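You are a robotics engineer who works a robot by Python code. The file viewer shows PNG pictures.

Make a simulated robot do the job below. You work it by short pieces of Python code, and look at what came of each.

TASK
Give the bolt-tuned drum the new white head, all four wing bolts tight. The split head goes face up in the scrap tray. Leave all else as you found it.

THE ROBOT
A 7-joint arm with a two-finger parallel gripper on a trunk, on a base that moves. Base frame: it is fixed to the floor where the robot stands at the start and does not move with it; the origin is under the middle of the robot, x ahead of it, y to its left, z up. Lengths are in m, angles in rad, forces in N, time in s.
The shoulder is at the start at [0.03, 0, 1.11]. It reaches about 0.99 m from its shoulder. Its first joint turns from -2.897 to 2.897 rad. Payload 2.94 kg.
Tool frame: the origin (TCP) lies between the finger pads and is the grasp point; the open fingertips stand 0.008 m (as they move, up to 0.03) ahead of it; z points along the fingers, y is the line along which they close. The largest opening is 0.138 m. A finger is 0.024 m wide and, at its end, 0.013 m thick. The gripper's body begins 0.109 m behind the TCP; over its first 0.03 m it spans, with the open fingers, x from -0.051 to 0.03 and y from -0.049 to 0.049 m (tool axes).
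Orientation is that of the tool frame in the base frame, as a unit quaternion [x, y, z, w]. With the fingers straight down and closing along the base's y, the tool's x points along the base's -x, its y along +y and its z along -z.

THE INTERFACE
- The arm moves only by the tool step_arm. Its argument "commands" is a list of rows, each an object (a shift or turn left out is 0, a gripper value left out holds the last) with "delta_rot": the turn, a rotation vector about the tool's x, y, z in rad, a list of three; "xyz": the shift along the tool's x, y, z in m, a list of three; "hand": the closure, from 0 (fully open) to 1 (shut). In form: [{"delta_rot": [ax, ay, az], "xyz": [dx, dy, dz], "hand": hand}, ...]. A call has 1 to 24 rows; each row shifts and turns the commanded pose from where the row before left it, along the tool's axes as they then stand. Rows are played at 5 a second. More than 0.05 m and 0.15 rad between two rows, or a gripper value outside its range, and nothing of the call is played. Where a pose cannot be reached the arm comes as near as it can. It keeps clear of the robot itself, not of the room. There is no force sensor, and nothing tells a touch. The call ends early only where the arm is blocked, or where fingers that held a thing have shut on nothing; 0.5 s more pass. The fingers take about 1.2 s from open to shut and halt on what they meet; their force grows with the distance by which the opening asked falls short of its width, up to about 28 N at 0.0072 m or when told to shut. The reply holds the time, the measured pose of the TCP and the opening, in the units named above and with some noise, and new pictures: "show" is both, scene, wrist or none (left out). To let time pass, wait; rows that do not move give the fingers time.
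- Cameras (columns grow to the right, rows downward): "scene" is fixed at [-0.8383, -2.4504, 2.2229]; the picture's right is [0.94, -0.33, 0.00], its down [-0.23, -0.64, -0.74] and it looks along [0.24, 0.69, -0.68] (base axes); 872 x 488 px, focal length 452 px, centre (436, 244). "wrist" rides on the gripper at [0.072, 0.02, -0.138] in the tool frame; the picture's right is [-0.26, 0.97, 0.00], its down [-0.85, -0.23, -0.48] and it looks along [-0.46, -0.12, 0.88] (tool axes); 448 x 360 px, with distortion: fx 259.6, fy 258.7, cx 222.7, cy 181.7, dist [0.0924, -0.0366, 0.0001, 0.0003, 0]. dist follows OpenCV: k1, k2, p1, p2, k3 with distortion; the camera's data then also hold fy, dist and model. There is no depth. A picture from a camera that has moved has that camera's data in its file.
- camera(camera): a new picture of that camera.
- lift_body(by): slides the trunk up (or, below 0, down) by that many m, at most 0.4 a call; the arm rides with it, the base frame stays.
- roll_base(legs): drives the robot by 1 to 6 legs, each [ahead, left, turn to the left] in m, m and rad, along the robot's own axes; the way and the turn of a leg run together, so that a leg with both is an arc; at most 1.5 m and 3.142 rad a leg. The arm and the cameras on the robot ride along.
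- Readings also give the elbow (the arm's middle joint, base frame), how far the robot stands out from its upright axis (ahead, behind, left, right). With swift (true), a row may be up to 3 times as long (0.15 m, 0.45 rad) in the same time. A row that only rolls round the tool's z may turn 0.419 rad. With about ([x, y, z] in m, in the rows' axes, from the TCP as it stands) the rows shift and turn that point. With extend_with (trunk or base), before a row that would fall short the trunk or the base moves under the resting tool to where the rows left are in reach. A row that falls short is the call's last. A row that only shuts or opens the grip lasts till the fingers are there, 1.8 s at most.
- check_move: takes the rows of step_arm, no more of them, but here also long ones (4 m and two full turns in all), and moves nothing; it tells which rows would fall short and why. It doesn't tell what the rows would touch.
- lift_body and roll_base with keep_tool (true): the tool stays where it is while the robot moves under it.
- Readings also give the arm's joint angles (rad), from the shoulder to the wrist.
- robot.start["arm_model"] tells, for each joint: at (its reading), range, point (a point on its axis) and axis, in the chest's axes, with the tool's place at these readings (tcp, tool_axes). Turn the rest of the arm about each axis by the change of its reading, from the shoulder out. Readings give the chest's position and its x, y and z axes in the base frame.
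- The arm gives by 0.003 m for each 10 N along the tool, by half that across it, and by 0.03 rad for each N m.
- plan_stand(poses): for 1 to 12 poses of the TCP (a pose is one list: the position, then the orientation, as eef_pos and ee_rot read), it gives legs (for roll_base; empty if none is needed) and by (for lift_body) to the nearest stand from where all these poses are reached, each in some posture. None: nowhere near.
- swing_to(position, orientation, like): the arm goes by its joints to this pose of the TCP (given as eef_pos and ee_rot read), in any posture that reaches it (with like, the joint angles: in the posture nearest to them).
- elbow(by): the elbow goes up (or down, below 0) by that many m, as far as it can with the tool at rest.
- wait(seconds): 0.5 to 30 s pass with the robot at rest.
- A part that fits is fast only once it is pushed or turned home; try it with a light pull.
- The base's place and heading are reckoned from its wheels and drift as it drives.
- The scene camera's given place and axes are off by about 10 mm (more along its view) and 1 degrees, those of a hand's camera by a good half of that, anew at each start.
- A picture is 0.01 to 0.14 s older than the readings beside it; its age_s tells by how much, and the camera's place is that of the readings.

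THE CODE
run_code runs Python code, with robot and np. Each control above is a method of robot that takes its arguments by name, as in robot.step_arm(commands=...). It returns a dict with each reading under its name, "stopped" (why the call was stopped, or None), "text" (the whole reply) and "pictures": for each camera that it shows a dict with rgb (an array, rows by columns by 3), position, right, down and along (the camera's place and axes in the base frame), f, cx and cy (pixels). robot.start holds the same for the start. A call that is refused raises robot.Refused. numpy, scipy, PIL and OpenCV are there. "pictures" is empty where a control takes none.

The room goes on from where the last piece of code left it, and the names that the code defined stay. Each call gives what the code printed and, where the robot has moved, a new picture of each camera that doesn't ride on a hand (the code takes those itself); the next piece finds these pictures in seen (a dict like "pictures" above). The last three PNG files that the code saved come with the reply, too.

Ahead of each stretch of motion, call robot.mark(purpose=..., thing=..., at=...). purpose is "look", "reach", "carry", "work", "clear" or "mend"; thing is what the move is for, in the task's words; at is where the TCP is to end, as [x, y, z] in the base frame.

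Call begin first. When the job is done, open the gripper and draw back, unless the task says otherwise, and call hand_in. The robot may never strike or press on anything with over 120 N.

Request:
begin()

```text
The code runs in /workdir/runs/start0.
time_s: 0.0
eef_pos: [0.2422, -0.2566, 1.2038]
ee_rot: [0.0, 1.0, 0.0, 0.0]
grip_width: 0.1381
joint angles: [0.693, -0.147, -0.164, 1.799, -0.024, 1.485, -0.853]
elbow: [0.0121, 0.0079, 1.469]
trunk travel left (down, up): [-0.33, 0.124]
robot x, y, heading: [0.0024, 0.0024, -0.004]
stands out: [0.294, 0.283, 0.283, 0.35]
chest position: [-0.0002, 0.0005, 1.1107]
chest axes: [[1.0, 0.0, 0.0], [0.0, 1.0, 0.0], [0.0, 0.0, 1.0]]
at 0 s; pictures: scene
```

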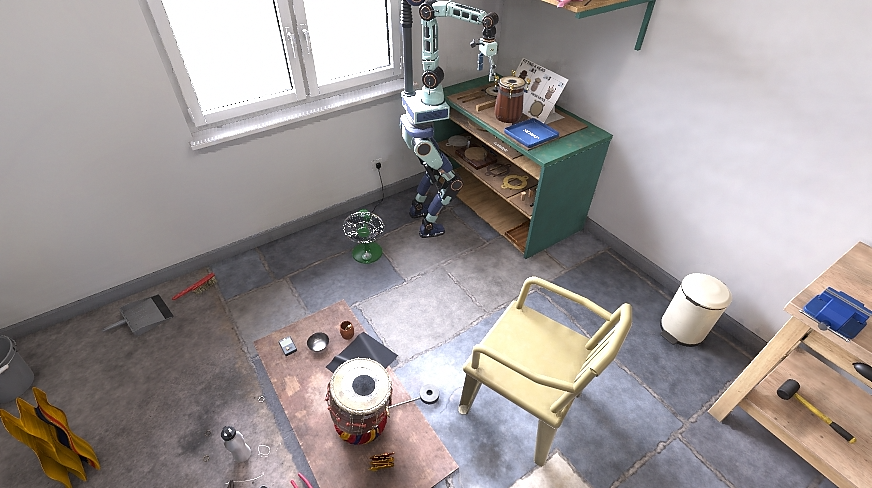

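```python
import cv2
from PIL import Image
print(robot.start.keys())
print(robot.start['arm_model'])
s=robot.camera(camera='scene')
w=robot.camera(camera='wrist')
print(w['text'])
p=s['pictures']['scene']; 
def save(rgb,name,k=1,box=None):
    im=Image.fromarray(rgb)
    if box: im=im.crop(box)
    im=im.resize((int(im.width*k),int(im.height*k)),Image.BICUBIC); im.save(name)
save(p['rgb'],'s.png',5,(400,20,630,260))
save(w['pictures']['wrist']['rgb'],'w.png',2.5)
print({k:v for k,v in w['pictures']['wrist'].items() if k!='rgb'})
print({k:v for k,v in p.items() if k!='rgb'})
```

```text
dict_keys(['stopped', 'text', 'time_s', 'eef_pos', 'ee_rot', 'grip_width', 'joint angles', 'elbow', 'trunk travel left (down, up)', 'robot x, y, heading', 'stands out', 'chest position', 'chest axes', 'pictures', 'arm_model'])
{'at': [0.6929, -0.14608, -0.16354, 1.80013, -0.02374, 1.48562, -0.85259], 'range': [[-2.86234, 2.86234], [-1.46608, 2.05949], [-2.56563, 2.56563], [0.03491, 2.56563], [-2.86234, 2.86234], [-2.00713, 2.00713], [-3.00197, 3.00197]], 'point': [[0.03, 0.0, -0.14], [0.03, 0.0, 0.0], [0.0179, 0.01, 0.1068], [0.0118, 0.0079, 0.3611], [0.0865, -0.0789, 0.3856], [0.2426, -0.2575, 0.3654], [0.2426, -0.2575, 0.2954]], 'axis': [[0.0, 0.0, -1.0], [0.6388, 0.7694, 0.0], [-0.112, 0.093, 0.9893], [0.7542, 0.6563, 0.0237], [0.6556, -0.7503, -0.085], [0.753, 0.658, 0.0], [0.0002, -0.0001, -1.0]], 'slides': [False, False, False, False, False, False, False], 'tcp': [0.2426, -0.2575, 0.0934], 'tool_axes': [[-1.0, 0.0001, -0.0002], [0.0001, 1.0, -0.0001], [0.0002, -0.0001, -1.0]]}
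taken
{'position': array([ 0.1702, -0.2382,  1.3424]), 'right': array([2.641e-01, 9.645e-01, 7.000e-04]), 'down': array([ 0.8483, -0.2326,  0.4758]), 'along': array([ 0.459 , -0.125 , -0.8796]), 'f': 259.6, 'cx': 222.7, 'cy': 181.7, 'fy': 258.7, 'dist': array([ 0.0924, -0.0366,  0.0001,  0.0003,  0.    ]), 'model': 'radial', 'age_s': 0.049}
{'position': array([-0.8383, -2.4504,  2.2229]), 'right': array([ 0.9431, -0.3325,  0.    ]), 'down': array([-0.2251, -0.6385, -0.736 ]), 'along': array([ 0.2447,  0.6941, -0.677 ]), 'f': 452.0, 'cx': 436.0, 'cy': 244.0, 'age_s': 0.058}
at 0 s; pictures: s.png, w.png
```

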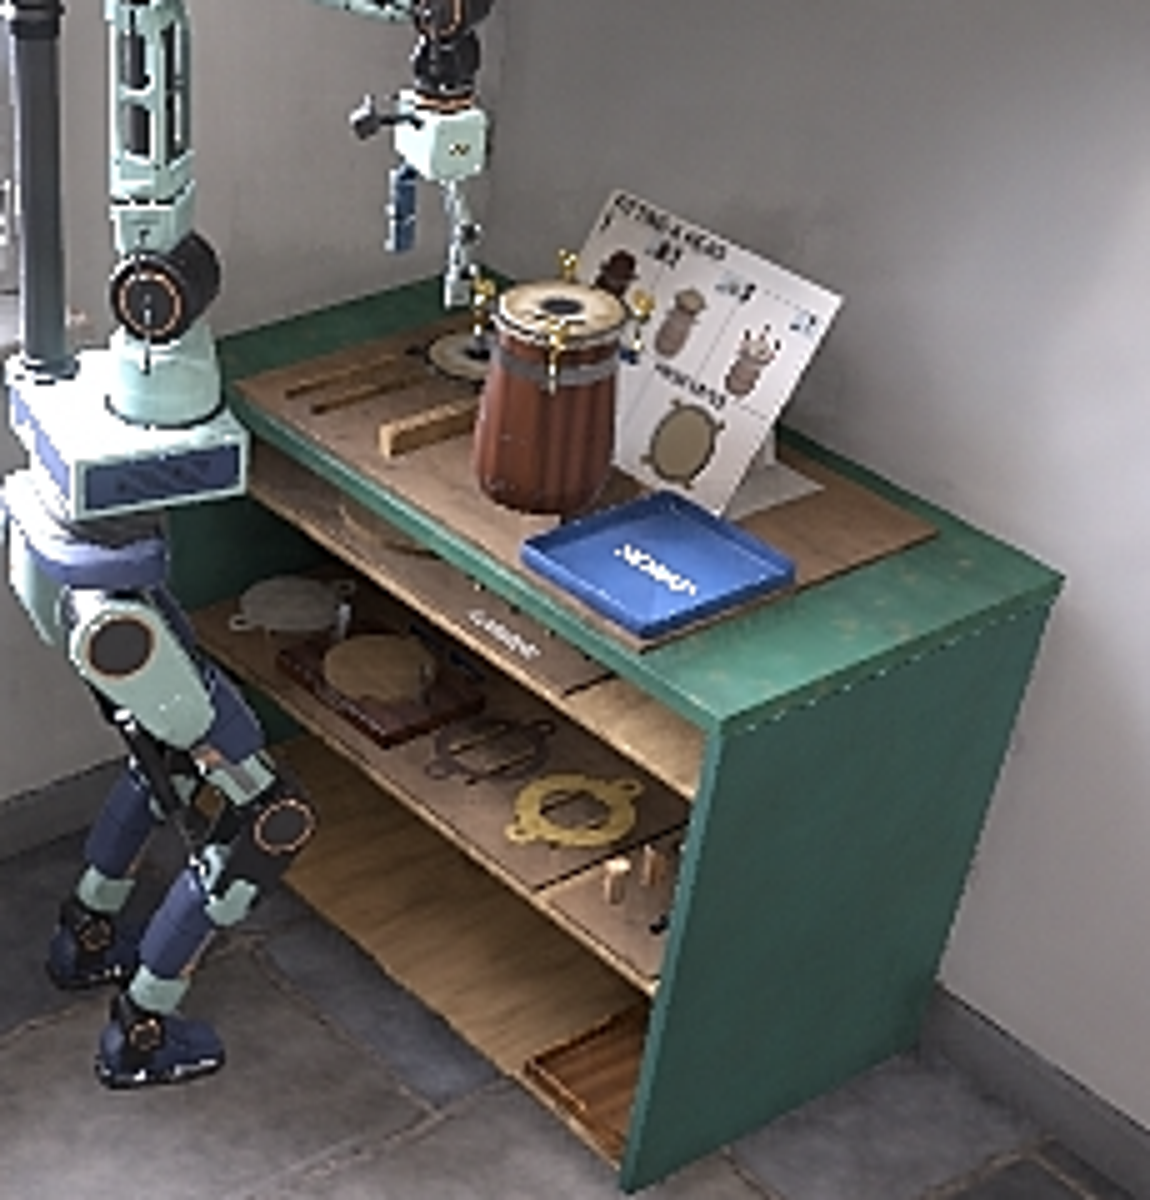

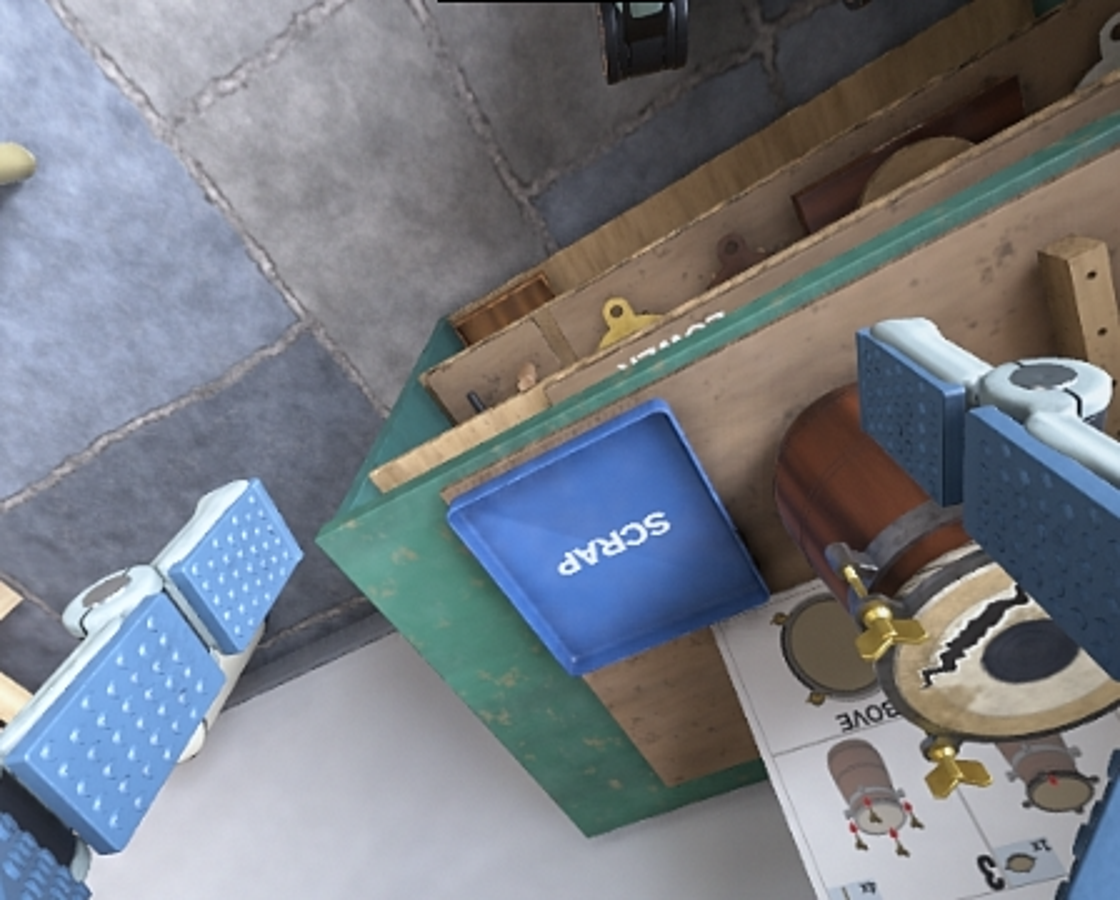

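```python
from scipy.spatial.transform import Rotation as Rot
from scipy.optimize import least_squares
np.set_printoptions(precision=4,suppress=True)
def camR(p): return np.stack([p['right'],p['down'],p['along']],1)
def K_(p): return np.array([[p['f'],0,p['cx']],[0,p.get('fy',p['f']),p['cy']],[0,0,1.]])
def ray(p,uv):
    d=np.array(p.get('dist',np.zeros(5)),float)
    n=cv2.undistortPoints(np.array([[uv]],float),K_(p),d)[0,0]
    v=camR(p)@np.array([n[0],n[1],1.]); return np.array(p['position']),v/np.linalg.norm(v)
def onz(p,uv,z):
    o,v=ray(p,uv); return o+v*(z-o[2])/v[2]
def proj(p,P):
    P=np.atleast_2d(np.array(P,float)); c=(P-p['position'])@camR(p)
    d=np.array(p.get('dist',np.zeros(5)),float)
    return cv2.projectPoints(c,np.zeros(3),np.zeros(3),K_(p),d)[0][:,0]
def tri(obs):
    A=np.zeros((3,3));b=np.zeros(3)
    rs=[ray(p,uv) for p,uv in obs]
    for o,v in rs:
        M=np.eye(3)-np.outer(v,v);A+=M;b+=M@o
    X=np.linalg.solve(A,b)
    return X,[round(float(np.linalg.norm(np.cross(X-o,v))),4) for o,v in rs]
def shot(cam,n=6):
    ps=[robot.camera(camera=cam)['pictures'][cam] for i in range(n)]
    q=dict(ps[-1]); q['rgb']=np.mean([x['rgb'].astype(float) for x in ps],0).round().astype(np.uint8)
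    for k in ['position','right','down','along']: q[k]=np.mean([x[k] for x in ps],0)
    return q
def crop(p,name,box,k,grid=10,gam=1.0,pts=None):
    rgb=p['rgb'] if isinstance(p,dict) else p
    x0,y0,x1,y1=box
    a=rgb[y0:y1,x0:x1]
    a=(255*(a/255.)**gam).astype(np.uint8)
    a=cv2.resize(a,None,fx=k,fy=k,interpolation=cv2.INTER_CUBIC)
    if grid:
        for x in range((x0//grid+1)*grid,x1,grid):
            X=int((x-x0+.5)*k); cv2.line(a,(X,0),(X,8),(255,255,0),1); cv2.putText(a,str(x),(X-12,20),0,0.38,(255,255,0),1)
            for y in range((y0//grid+1)*grid,y1,grid):
                cv2.circle(a,(X,int((y-y0+.5)*k)),1,(0,255,255),-1)
        for y in range((y0//grid+1)*grid,y1,grid):
            Y=int((y-y0+.5)*k); cv2.line(a,(0,Y),(8,Y),(255,255,0),1); cv2.putText(a,str(y),(10,Y+4),0,0.38,(255,255,0),1)
    if pts is not None:
        for u,v in pts: cv2.circle(a,(int((u-x0+.5)*k),int((v-y0+.5)*k)),2,(255,0,255),-1)
    Image.fromarray(a).save(name)
S0=shot('scene',12);W0=shot('wrist')
crop(S0,'a.png',(440,50,590,160),8,gam=.8)
crop(S0,'b.png',(430,115,550,215),9,gam=.6)
crop(W0,'c.png',(270,140,448,360),5)
```

```text
at 0 s; pictures: a.png, b.png, c.png
```

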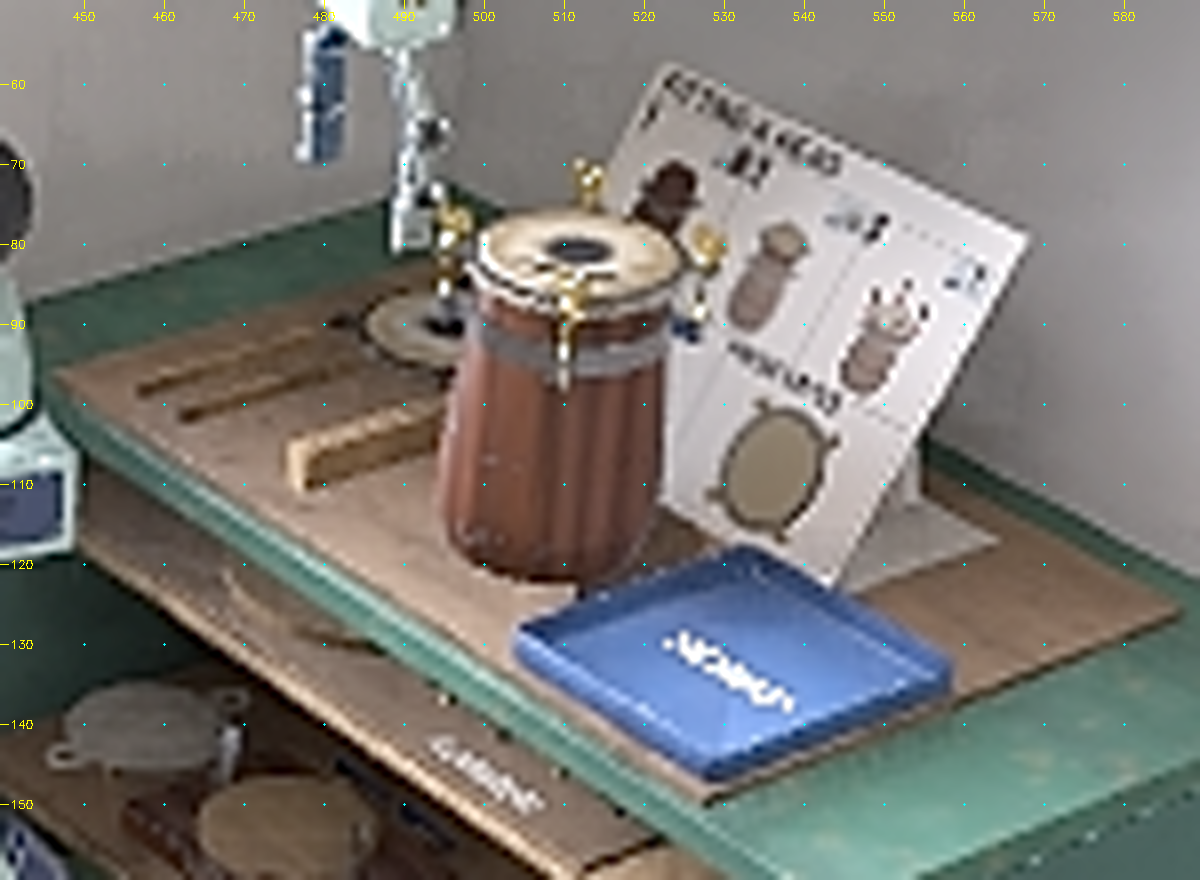

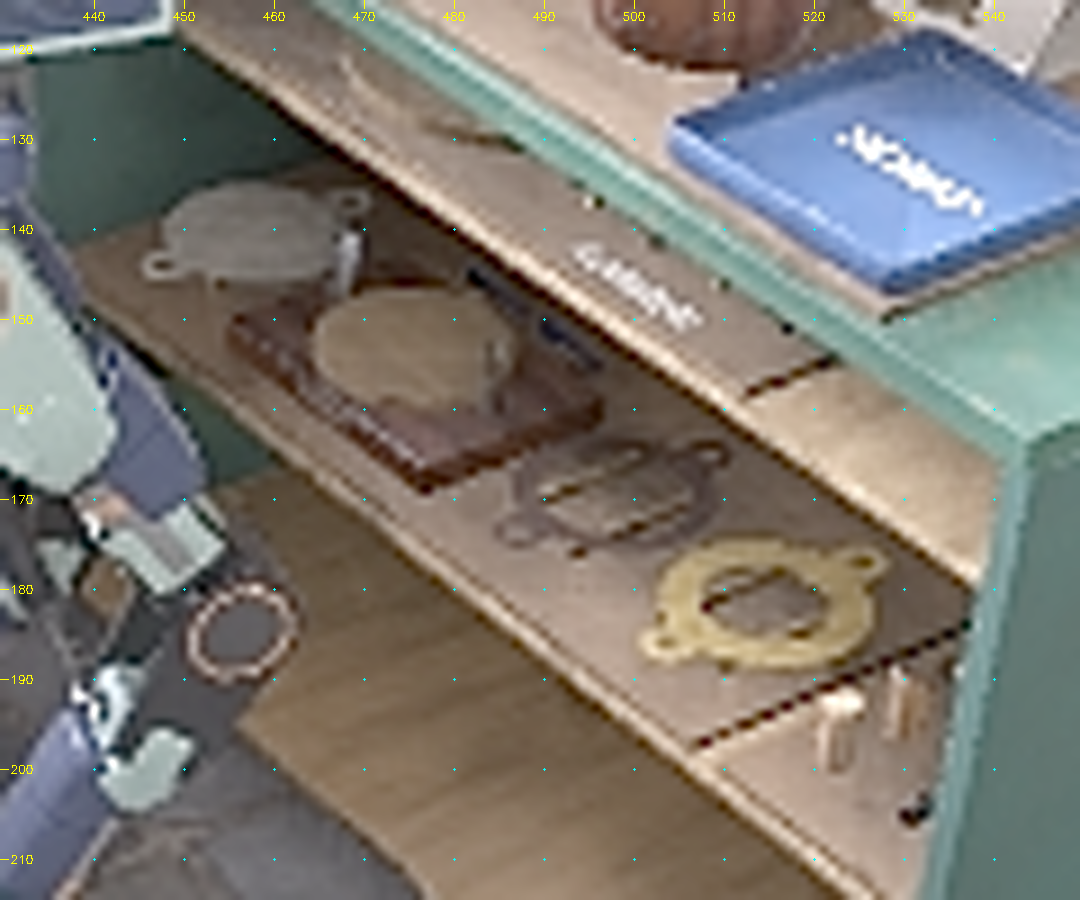

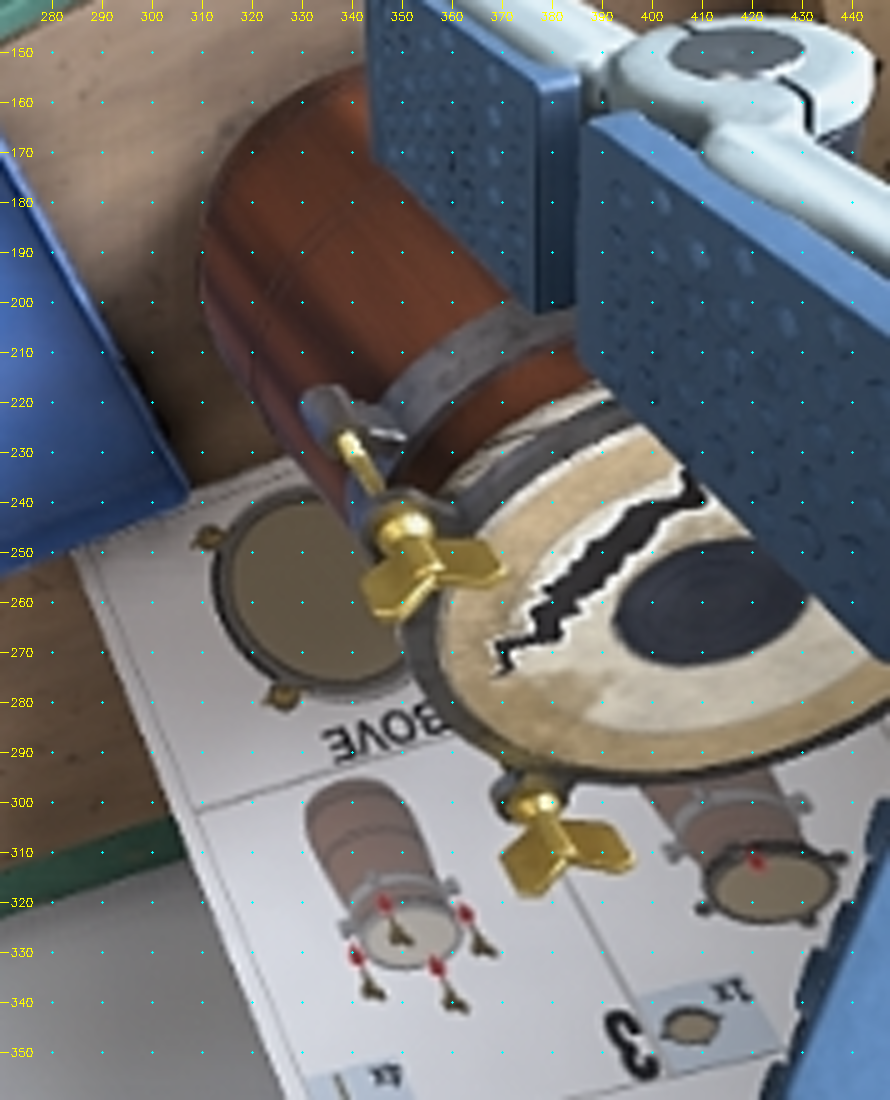

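```python
for n,a,b in [('tNL',(504,128),(264.5,160)),('tFL',(532,117.5),(307,239)),('tFR',(558.5,132.5),(229.5,270)),('tNR',(528,145.5),(179,205)),('bolt1',(511,86),(356,254)),('bolt2',(528,80),(382,311)),('cab',(543.5,163.5),(127,216)),('cabF',(612.5,135.5),(234.5,334.5)),('mat',(527.5,149.5),(177,197)),('block',(477,106.5),(426,104))]:
    print(n,*tri([(S0,a),(W0,b)]))
```

```text
tNL [ 0.3916 -0.2131  0.8711] [0.0006, 0.0006]
tFL [ 0.6119 -0.1579  0.8755] [0.002, 0.002]
tFR [ 0.6841 -0.3595  0.8588] [0.0053, 0.0053]
tNR [ 0.4543 -0.4174  0.8523] [0.0029, 0.0029]
bolt1 [ 0.4451 -0.1407  1.0961] [0.0032, 0.0032]
bolt2 [ 0.5726 -0.1082  1.0962] [0.0086, 0.0086]
cab [ 0.4776 -0.5668  0.8119] [0.0001, 0.0001]
cabF [ 1.0343 -0.4313  0.8069] [0.0091, 0.0091]
mat [ 0.4488 -0.4238  0.8287] [0.0005, 0.0005]
block [0.3384 0.0544 0.8999] [0.0119, 0.0119]
at 0 s; pictures: none, as the robot has not moved
```

```python
for n,a,z in [('newhead',(495,90),.85),('rail1',(456.5,98),.84),('rail2',(462,101),.84),('blockN',(477,106.5),.87),('b3',(496,76.5),1.096),('b4',(513,71.5),1.096),('b1',(511,86),1.096),('b2',(528,80),1.096),('dc',(511.7,80.7),1.065),('cardBR',(543,123),.83),('cardBL',(522,111),.83),('matNL',(445.5,96),.83)]:
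    print(n,onz(S0,a,z))
for z in (1.05,1.1,1.15): print('cardTR',onz(S0,(568,79),z),'TL',onz(S0,(522.5,57.5),z))
R0=Rot.from_quat([0,1,0,0])
def Ry(psi): return Rot.from_euler('z',psi)*R0
AM=robot.start['arm_model']
def fk(q,chest=(0,0,0),axes=np.eye(3)):
    P=np.array(AM['tcp']);R=np.array(AM['tool_axes']).T
    for i in range(6,-1,-1):
        r=Rot.from_rotvec(np.array(AM['axis'][i])*(q[i]-AM['at'][i])).as_matrix();c=np.array(AM['point'][i])
        P=c+r@(P-c);R=r@R
    return P+chest,R
class St: pass
C=St(); C.p=np.array([0.2425,-0.2570,1.2040]); C.R=R0; C.psi=0.; C.h=0.
def rows_from(poses,p=None,R=None):
    p=C.p if p is None else p; R=C.R if R is None else R
    rows=[]
    for P,Q,h in poses:
        d=R.inv().apply(P-p); w=(R.inv()*Q).as_rotvec()
        r={}
        if np.abs(d).max()>1e-7: r['xyz']=[float(x) for x in d]
        if np.abs(w).max()>1e-7: r['delta_rot']=[float(x) if abs(x)>1e-9 else 0. for x in w]
        if h is not None: r['hand']=float(h)
        if not r: r['xyz']=[0.,0.,0.]
        rows.append(r); p,R=P,Q
    return rows
def ease(n):
    if n<=2: return np.arange(1,n+1)/n
    v=np.ones(n); v[0]=v[-1]=.45
    if n>=7: v[0]=v[-1]=.33; v[1]=v[-2]=.72
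    return np.cumsum(v)/v.sum()
def seg(p0,psi0,p1,psi1,h0=None,h1=None,v=.04,w=.145):
    p0=np.array(p0,float);p1=np.array(p1,float)
    L=np.linalg.norm(p1-p0);A=abs(psi1-psi0)
    n=1
    while True:
        s=ease(n);m=np.diff(np.r_[0,s]).max()
        if m*L<=v and m*A<=w: break
        n+=1
    return [(p0+(p1-p0)*t,psi0+(psi1-psi0)*t,None if h1 is None else (h1 if h0 is None else h0+(h1-h0)*t)) for t in s]
LOG=[]
def status(r):
    R=Rot.from_quat(r['ee_rot']); e=(R*C.R.inv()).as_rotvec()
    print('t',r['time_s'],'pos',np.array(r['eef_pos']),'err mm',(np.array(r['eef_pos'])-C.p).round(4)*1000,'rot err',e.round(3),'psi %.3f'%C.psi,'grip',r['grip_width'],'q',np.round(r['joint angles'],2),'stopped',r['stopped'])
def play(path,quiet=False):
    r=None
    for i in range(0,len(path),24):
        ch=path[i:i+24]
        rows=rows_from([(P,Ry(a),h) for P,a,h in ch])
        r=robot.step_arm(commands=rows)
        C.p=np.array(ch[-1][0]);C.psi=ch[-1][1];C.R=Ry(C.psi)
        for _,_,h in ch:
            if h is not None: C.h=h
        LOG.append(r); C.r=r
        if not quiet or r['stopped']: status(r)
        if r['stopped']: print(r['text']); break
    return r
def chk(path):
    print(robot.check_move(commands=rows_from([(P,Ry(a),h) for P,a,h in path]))['text'])
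chk(seg(C.p,0,[.36,.03,1.22],.5))
```

```text
newhead [0.5934 0.3462 0.85  ]
rail1 [0.2956 0.3366 0.84  ]
rail2 [0.3142 0.2801 0.84  ]
blockN [0.3522 0.112  0.87  ]
b3 [0.4253 0.021  1.096 ]
b4 [0.5593 0.0563 1.096 ]
b1 [ 0.4501 -0.1357  1.096 ]
b2 [ 0.5865 -0.0917  1.096 ]
dc [ 0.5249 -0.0025  1.065 ]
cardBR [ 0.6946 -0.1685  0.83  ]
cardBL [0.6452 0.0264 0.83  ]
matNL [0.2422 0.4126 0.83  ]
cardTR [ 0.8917 -0.066   1.05  ] TL [0.7894 0.3581 1.05  ]
cardTR [ 0.818  -0.1677  1.1   ] TL [0.72   0.2384 1.1   ]
cardTR [ 0.7442 -0.2693  1.15  ] TL [0.6506 0.1187 1.15  ]
would fall short: row 1, 2, 3, 4, 5, 6, 7, 8, 9 (row 1: the arm would meet the robot's body; short by 0.007 m and 0.017 rad; another posture of the arm reaches the last pose; with extend_with the robot looks for a place from which the rows are in reach)
at 0 s; pictures: scene
```

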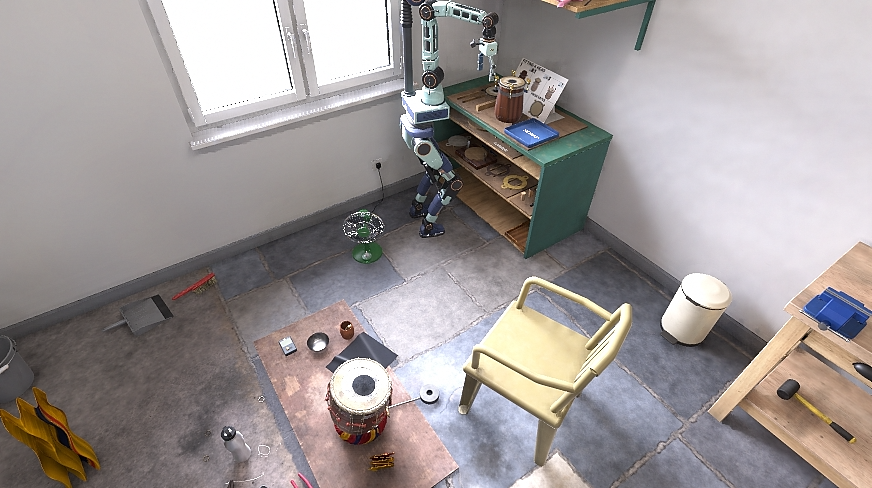

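```python
from scipy.interpolate import CubicSpline, PchipInterpolator
def curve(wps,h1=None,v=.04,w=.145,hspan=(0,1)):
    # wps: list of (pos,psi) after the current pose; smooth path
    P=np.array([np.r_[C.p,C.psi]]+[np.r_[p,a] for p,a in wps])
    d=np.maximum(np.linalg.norm(np.diff(P[:,:3],axis=0),axis=1)/v,np.abs(np.diff(P[:,3]))/w)
    t=np.r_[0,np.cumsum(d)]
    f=PchipInterpolator(t,P); tt=np.linspace(0,t[-1],1000); Q=f(tt)
    c=np.r_[0,np.cumsum(np.maximum(np.linalg.norm(np.diff(Q[:,:3],axis=0),axis=1)/v,np.abs(np.diff(Q[:,3]))/w))]
    n=1
    while np.diff(np.r_[0,ease(n)]).max()*c[-1]>1: n+=1
    out=[]
    for s in ease(n):
        q=f(np.interp(s*c[-1],c,tt))
        hh=None if h1 is None else C.h+(h1-C.h)*float(np.clip((s-hspan[0])/(hspan[1]-hspan[0]),0,1))
        out.append((q[:3],float(q[3]),hh))
    out[-1]=(P[-1,:3].copy(),float(P[-1,3]),out[-1][2])
    return out
pa=curve([([.36,-.15,1.22],.2),([.40,.04,1.22],.55)])
chk(pa); print(len(pa))
chk(seg(C.p,0,[.40,.04,1.22],.55))
chk(seg(C.p,0,[.30,-.26,1.22],0))
```

```text
every row is in reach
11
would fall short: row 1, 2, 3, 4, 5, 6, 7 (row 1: the arm would meet the robot's body; short by 0.006 m and 0.017 rad; another posture of the arm reaches the last pose; with extend_with the robot looks for a place from which the rows are in reach)
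every row is in reach
at 0 s; pictures: scene
```

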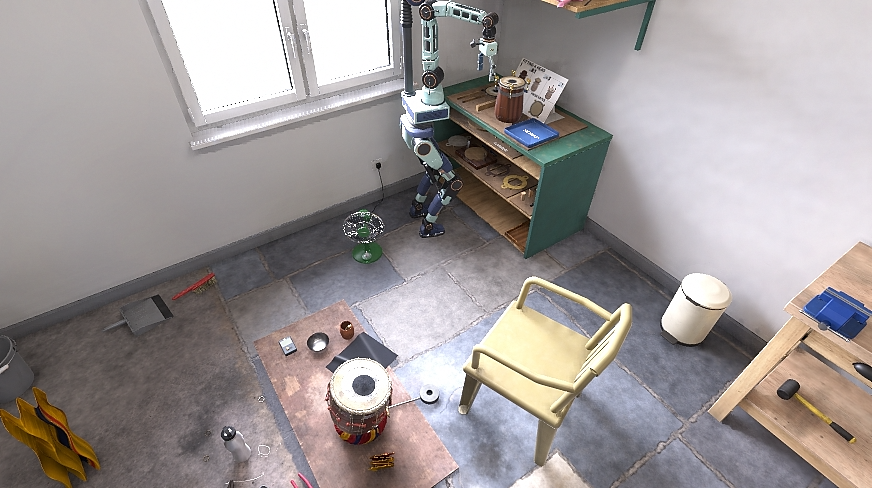

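```python
pa=curve([([.31,-.215,1.215],.15),([.385,-.11,1.22],.5)])
chk(pa)
robot.mark(purpose='reach',thing='wing bolts of the drum',at=[.385,-.11,1.22])
r=play(pa)
W1=shot('wrist'); crop(W1,'a.png',(0,0,448,360),2.8,grid=20)
```

```text
every row is in reach
t 2.0 pos [ 0.3847 -0.1103  1.2182] err mm [-0.3 -0.3 -1.8] rot err [-0.003  0.005 -0.003] psi 0.500 grip 0.1381 q [ 0.41 -0.03  0.11  1.65  0.    1.53 -0.8 ] stopped None
at 2 s; pictures: scene, a.png
```

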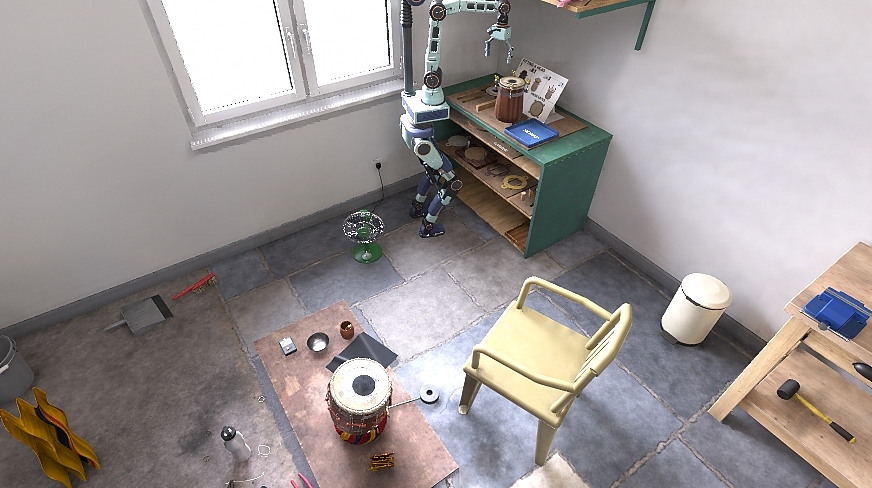

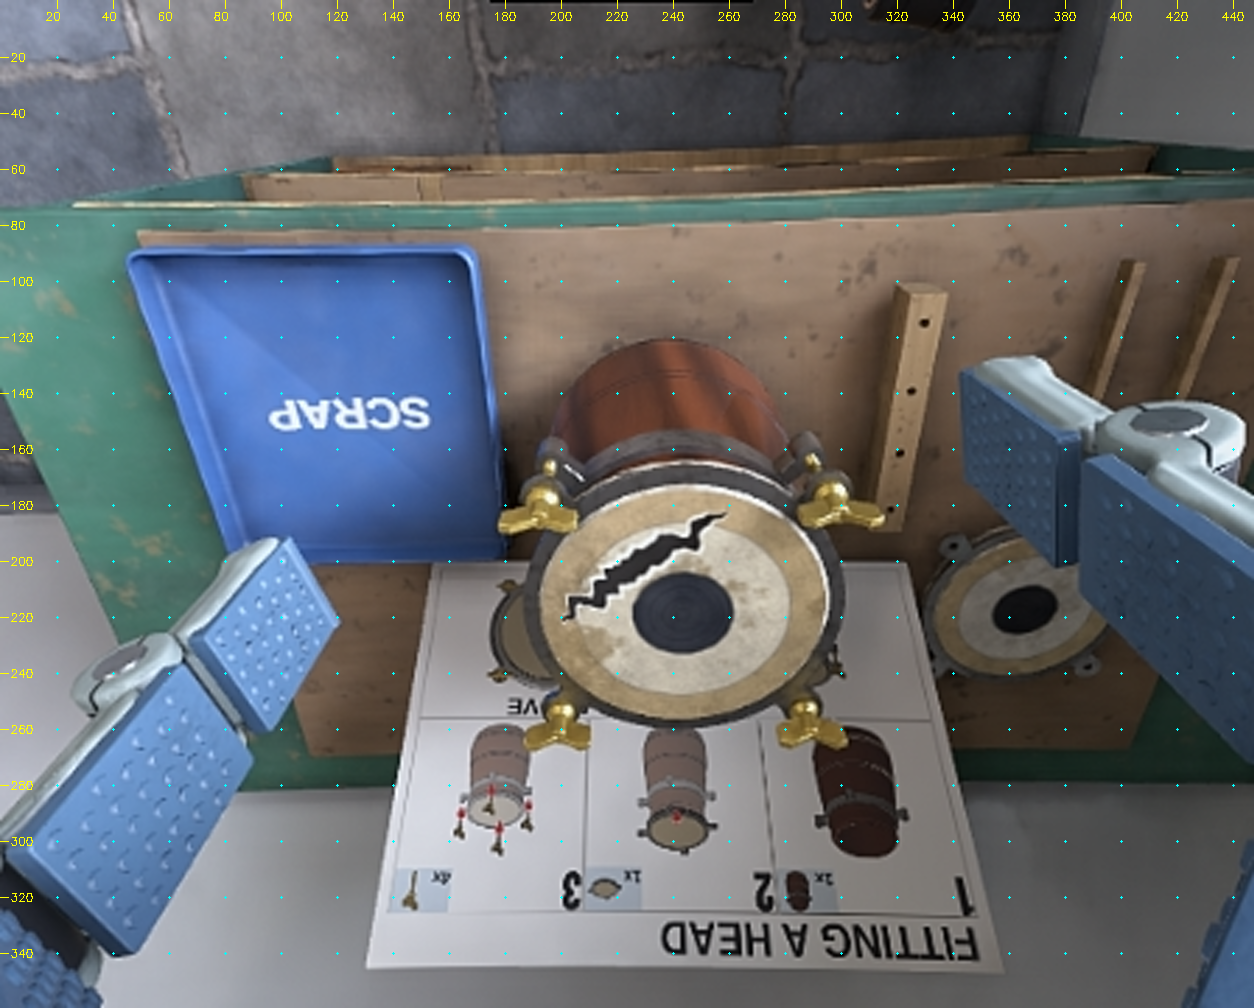

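```python
crop(W1,'b.png',(165,140,325,280),7,grid=10)
pa=curve([([.40,.04,1.21],1.0)])
chk(pa)
robot.mark(purpose='reach',thing='near-left wing bolt',at=[.40,.04,1.21])
r=play(pa)
W2=shot('wrist'); crop(W2,'a.png',(0,0,448,360),2.8,grid=20)
```

```text
every row is in reach
t 3.5 pos [0.4006 0.0398 1.2076] err mm [ 0.6 -0.2 -2.4] rot err [-0.003  0.001  0.002] psi 1.000 grip 0.1381 q [ 0.2  -0.04  0.3   1.68  0.01  1.5  -0.9 ] stopped None
at 3 s; pictures: scene, b.png, a.png
```

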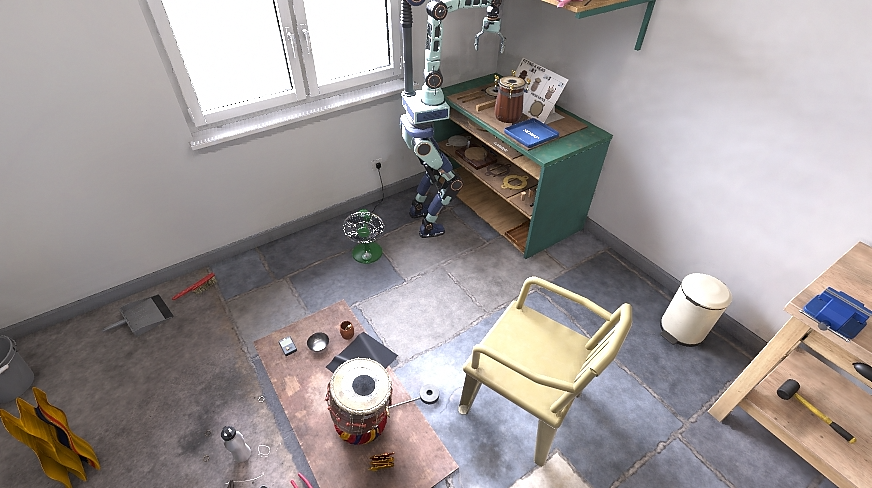

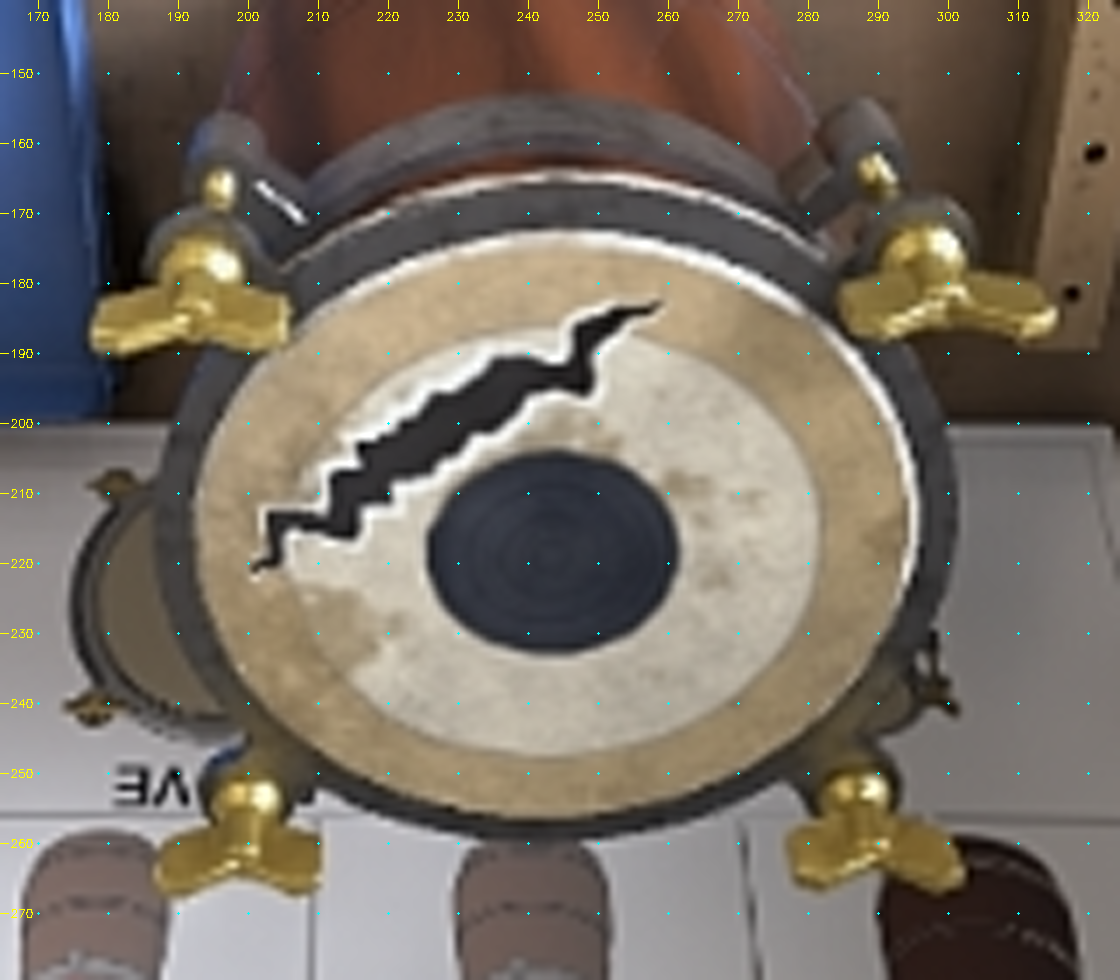

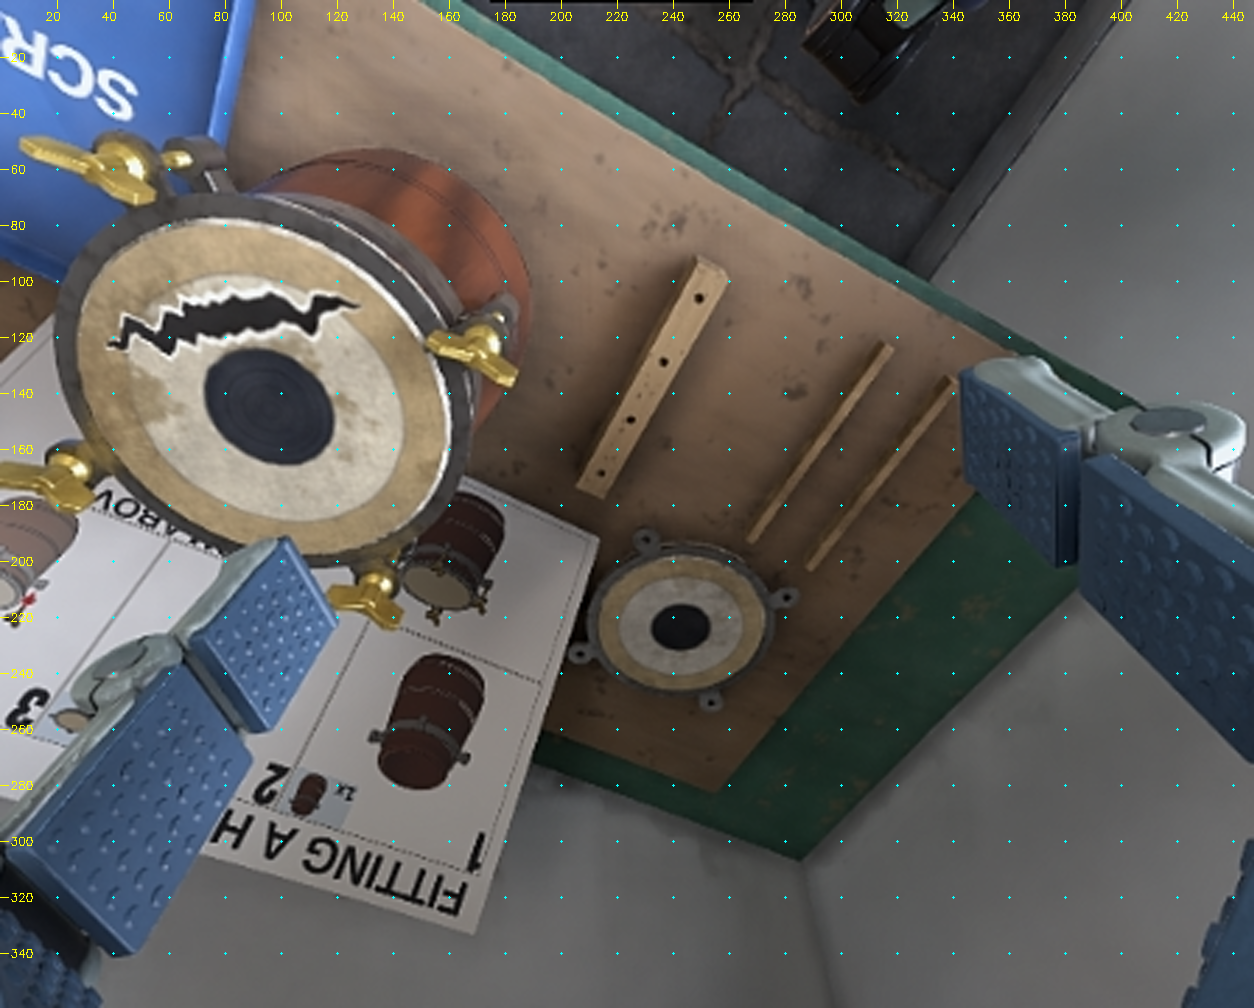

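```python
crop(W2,'a.png',(190,80,300,270),6,grid=10,gam=.7)
crop(W2,'b.png',(0,35,200,235),6,grid=10)
crop(W1,'c.png',(300,85,448,255),7,grid=10,gam=.8)
```

```text
at 3 s; pictures: a.png, b.png, c.png
```

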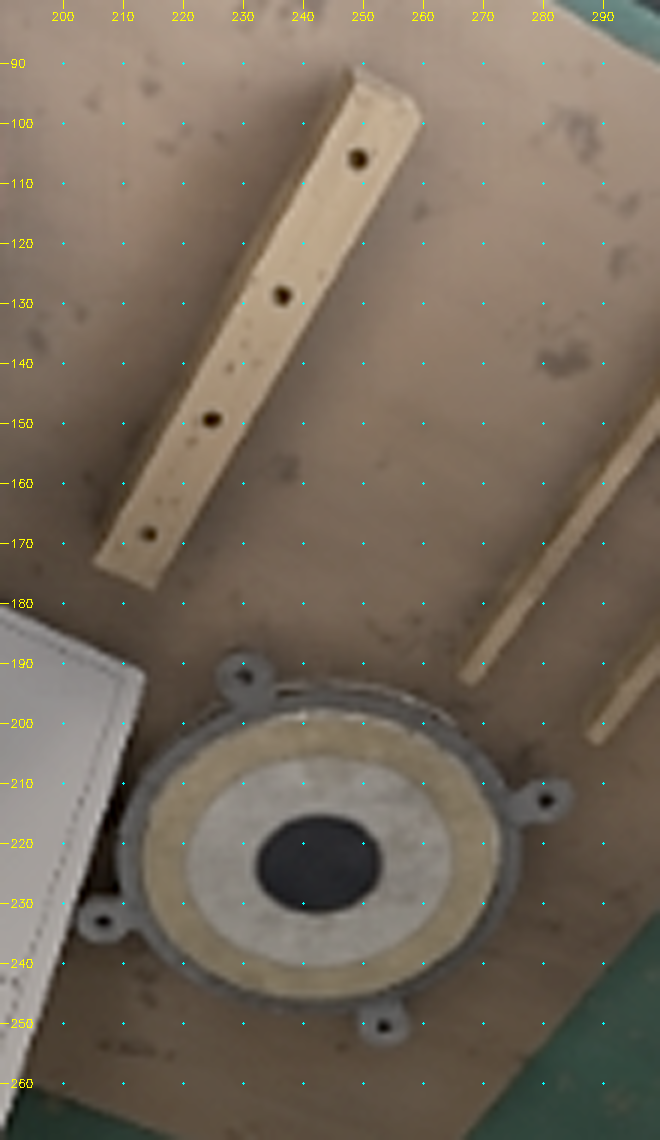

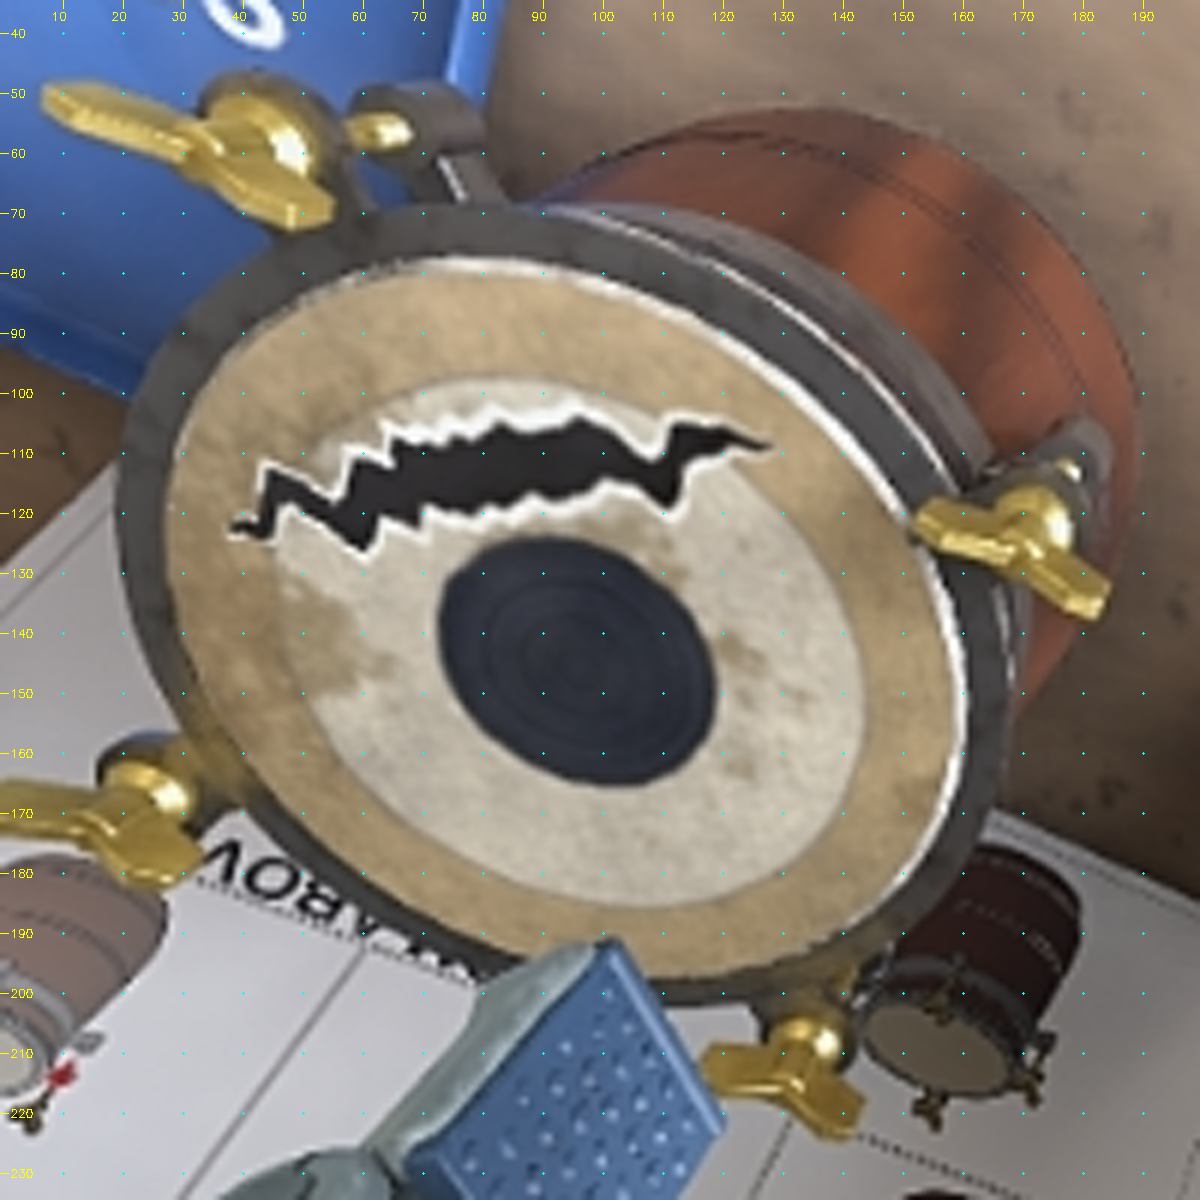

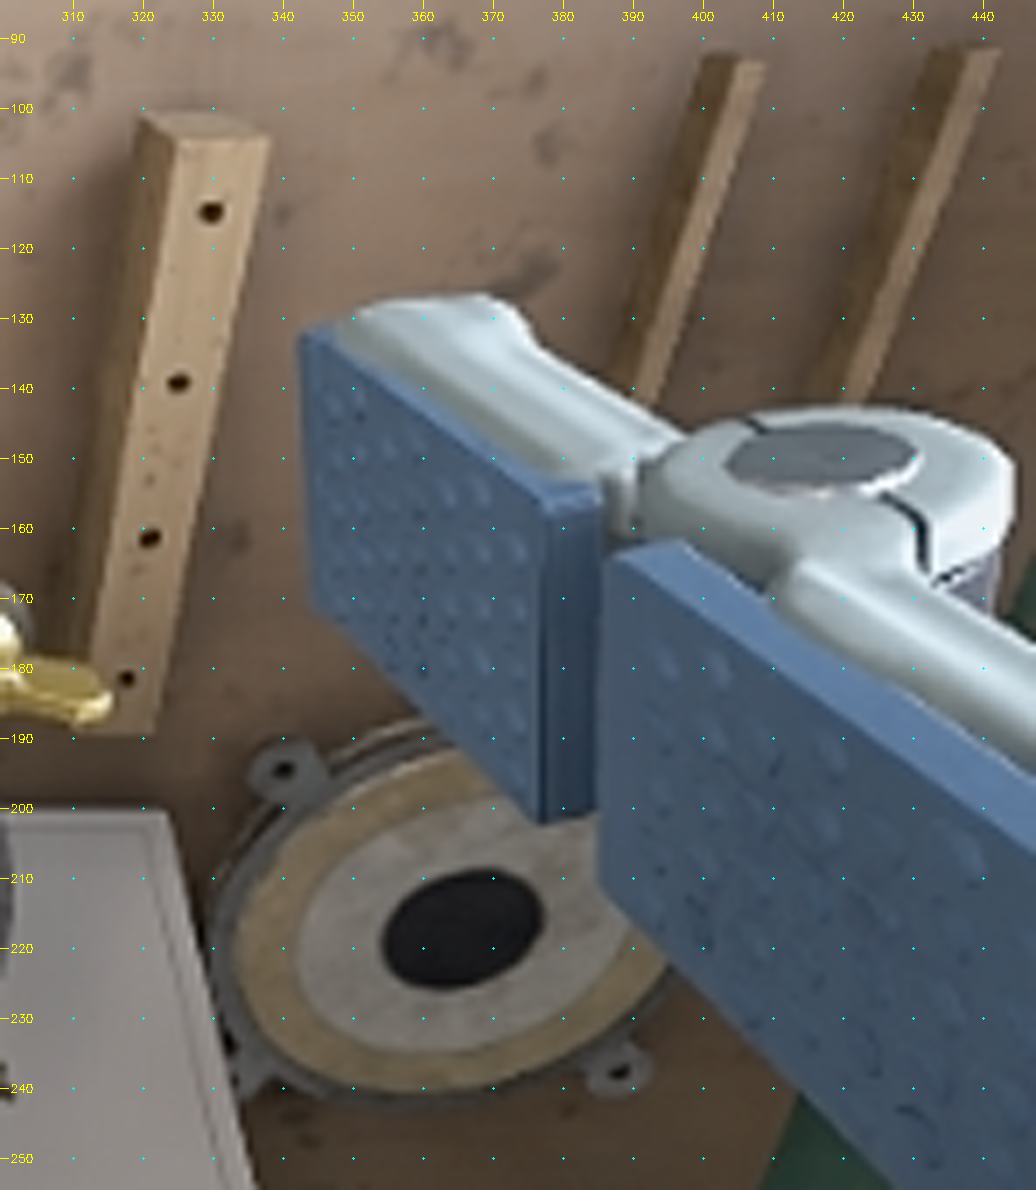

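```python
V={'W0':W0,'W1':W1,'W2':W2}
OBS={
'h1':{'W1':(329.7,114.8),'W2':(249.3,106)},
'h2':{'W1':(325.1,139.2),'W2':(236.6,128.7)},
'h3':{'W1':(321,161.4),'W2':(224.8,149.3)},
'h4':{'W1':(317.7,181.4),'W2':(214.4,168.4)},
'e1':{'W1':(340.2,194.4),'W2':(230.2,192.2)},
'e3':{'W1':(388,237.7),'W2':(253.6,250.5)},
'nc':{'W1':(365.5,217.4),'W2':(242.6,223.5)},
'oc':{'W0':(412.5,260.5),'W1':(243.5,218.9),'W2':(96.3,145.3)},
'crackL':{'W0':(370.5,275),'W1':(200.4,221),'W2':(37.7,122.8)},
'crackR':{'W1':(259,183),'W2':(128,108.7)},
'crackM':{'W1':(248.5,196),'W2':(111,119.5)},
'bNR':{'W0':(355.5,254),'W1':(191.7,185.3),'W2':(32,61)},
'bNL':{'W1':(300,183),'W2':(168.3,127)},
'bFR':{'W0':(382,310.5),'W1':(198.8,262.3),'W2':(15,172)},
'bFL':{'W1':(289.3,261.5),'W2':(130.5,214.3)},
'cardBL':{'W1':(323.2,200.5),'W2':(213.7,191.7)},
'cardTL':{'W1':(358,347),'W2':(169.5,333)},
'cardBR':{'W0':(284,249.5),'W1':(153.5,200)},
'tNL':{'W0':(264.5,160),'W1':(169,88)},
'tNR':{'W0':(179,205),'W1':(45.5,90)},
'matNR':{'W0':(176,197),'W1':(48.5,82)},
'matFL':{'W1':(402.5,267),'W2':(255,283)},
'matFR':{'W0':(266.5,314.5),'W1':(110,269.5)},
'blkN1':{'W1':(338.2,104.2),'W2':(260,99.5)},
'blkN0':{'W1':(319.3,101.3),'W2':(247.8,90.5),'W0':(414.5,100.5)},
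}
for k,o in OBS.items():
    print(k,*tri([(V[v],uv) for v,uv in o.items()]))
# nominal camera in tool frame
r=C.r
Rt=Rot.from_quat(r['ee_rot']); 
print(Rt.inv().apply(W2['position']-r['eef_pos']), Rt.inv().as_matrix()@camR(W2))
crop(W1,'a.png',(0,180,130,360),6,grid=10)
crop(W0,'b.png',(0,180,130,360),6,grid=10)
print(robot.camera(camera='wrist').keys())
```

```text
h1 [0.3881 0.0981 0.851 ] [0.0022, 0.0022]
h2 [0.4351 0.1104 0.8505] [0.0022, 0.0022]
h3 [0.4817 0.1218 0.8519] [0.0022, 0.0022]
h4 [0.5283 0.1347 0.8509] [0.0023, 0.0023]
e1 [0.556  0.2068 0.8332] [0.0024, 0.0024]
e3 [0.6423 0.3686 0.8376] [0.0018, 0.0018]
nc [0.5976 0.2859 0.8405] [0.0021, 0.0021]
oc [ 0.5257 -0.0467  1.0486] [0.0012, 0.0013, 0.0022]
crackL [ 0.543  -0.1061  1.0497] [0.0028, 0.0018, 0.0033]
crackR [ 0.4638 -0.043   1.0489] [0.0017, 0.0017]
crackM [ 0.4879 -0.0506  1.0472] [0.0018, 0.0018]
bNR [ 0.4797 -0.13    1.0627] [0.0024, 0.0011, 0.0033]
bNL [0.443  0.0013 1.0683] [0.0021, 0.0021]
bFR [ 0.6095 -0.0959  1.0628] [0.001, 0.001, 0.002]
bFL [0.5715 0.0346 1.067 ] [0.0008, 0.0008]
cardBL [0.5837 0.1802 0.8267] [0.0022, 0.0022]
cardTL [0.7362 0.222  1.067 ] [0.0007, 0.0007]
cardBR [ 0.6671 -0.2115  0.8352] [0.0002, 0.0002]
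tNL [ 0.4117 -0.2106  0.8268] [0.0, 0.0]
tNR [ 0.4677 -0.4254  0.8377] [0.0019, 0.0019]
matNR [ 0.4591 -0.4338  0.8118] [0.0016, 0.0016]
matFL [0.731  0.4648 0.8269] [0.0019, 0.0019]
matFR [ 0.9473 -0.3079  0.8066] [0.0007, 0.0007]
blkN1 [0.3667 0.1043 0.852 ] [0.0024, 0.0024]
blkN0 [0.3721 0.0831 0.8171] [0.0015, 0.0029, 0.002]
[ 0.0733  0.0205 -0.1394] [[-0.2618 -0.8482 -0.4604]
 [ 0.9651 -0.2304 -0.1245]
 [-0.0004 -0.4769  0.8791]]
dict_keys(['stopped', 'text', 'taken', 'pictures'])
at 3 s; pictures: a.png, b.png
```

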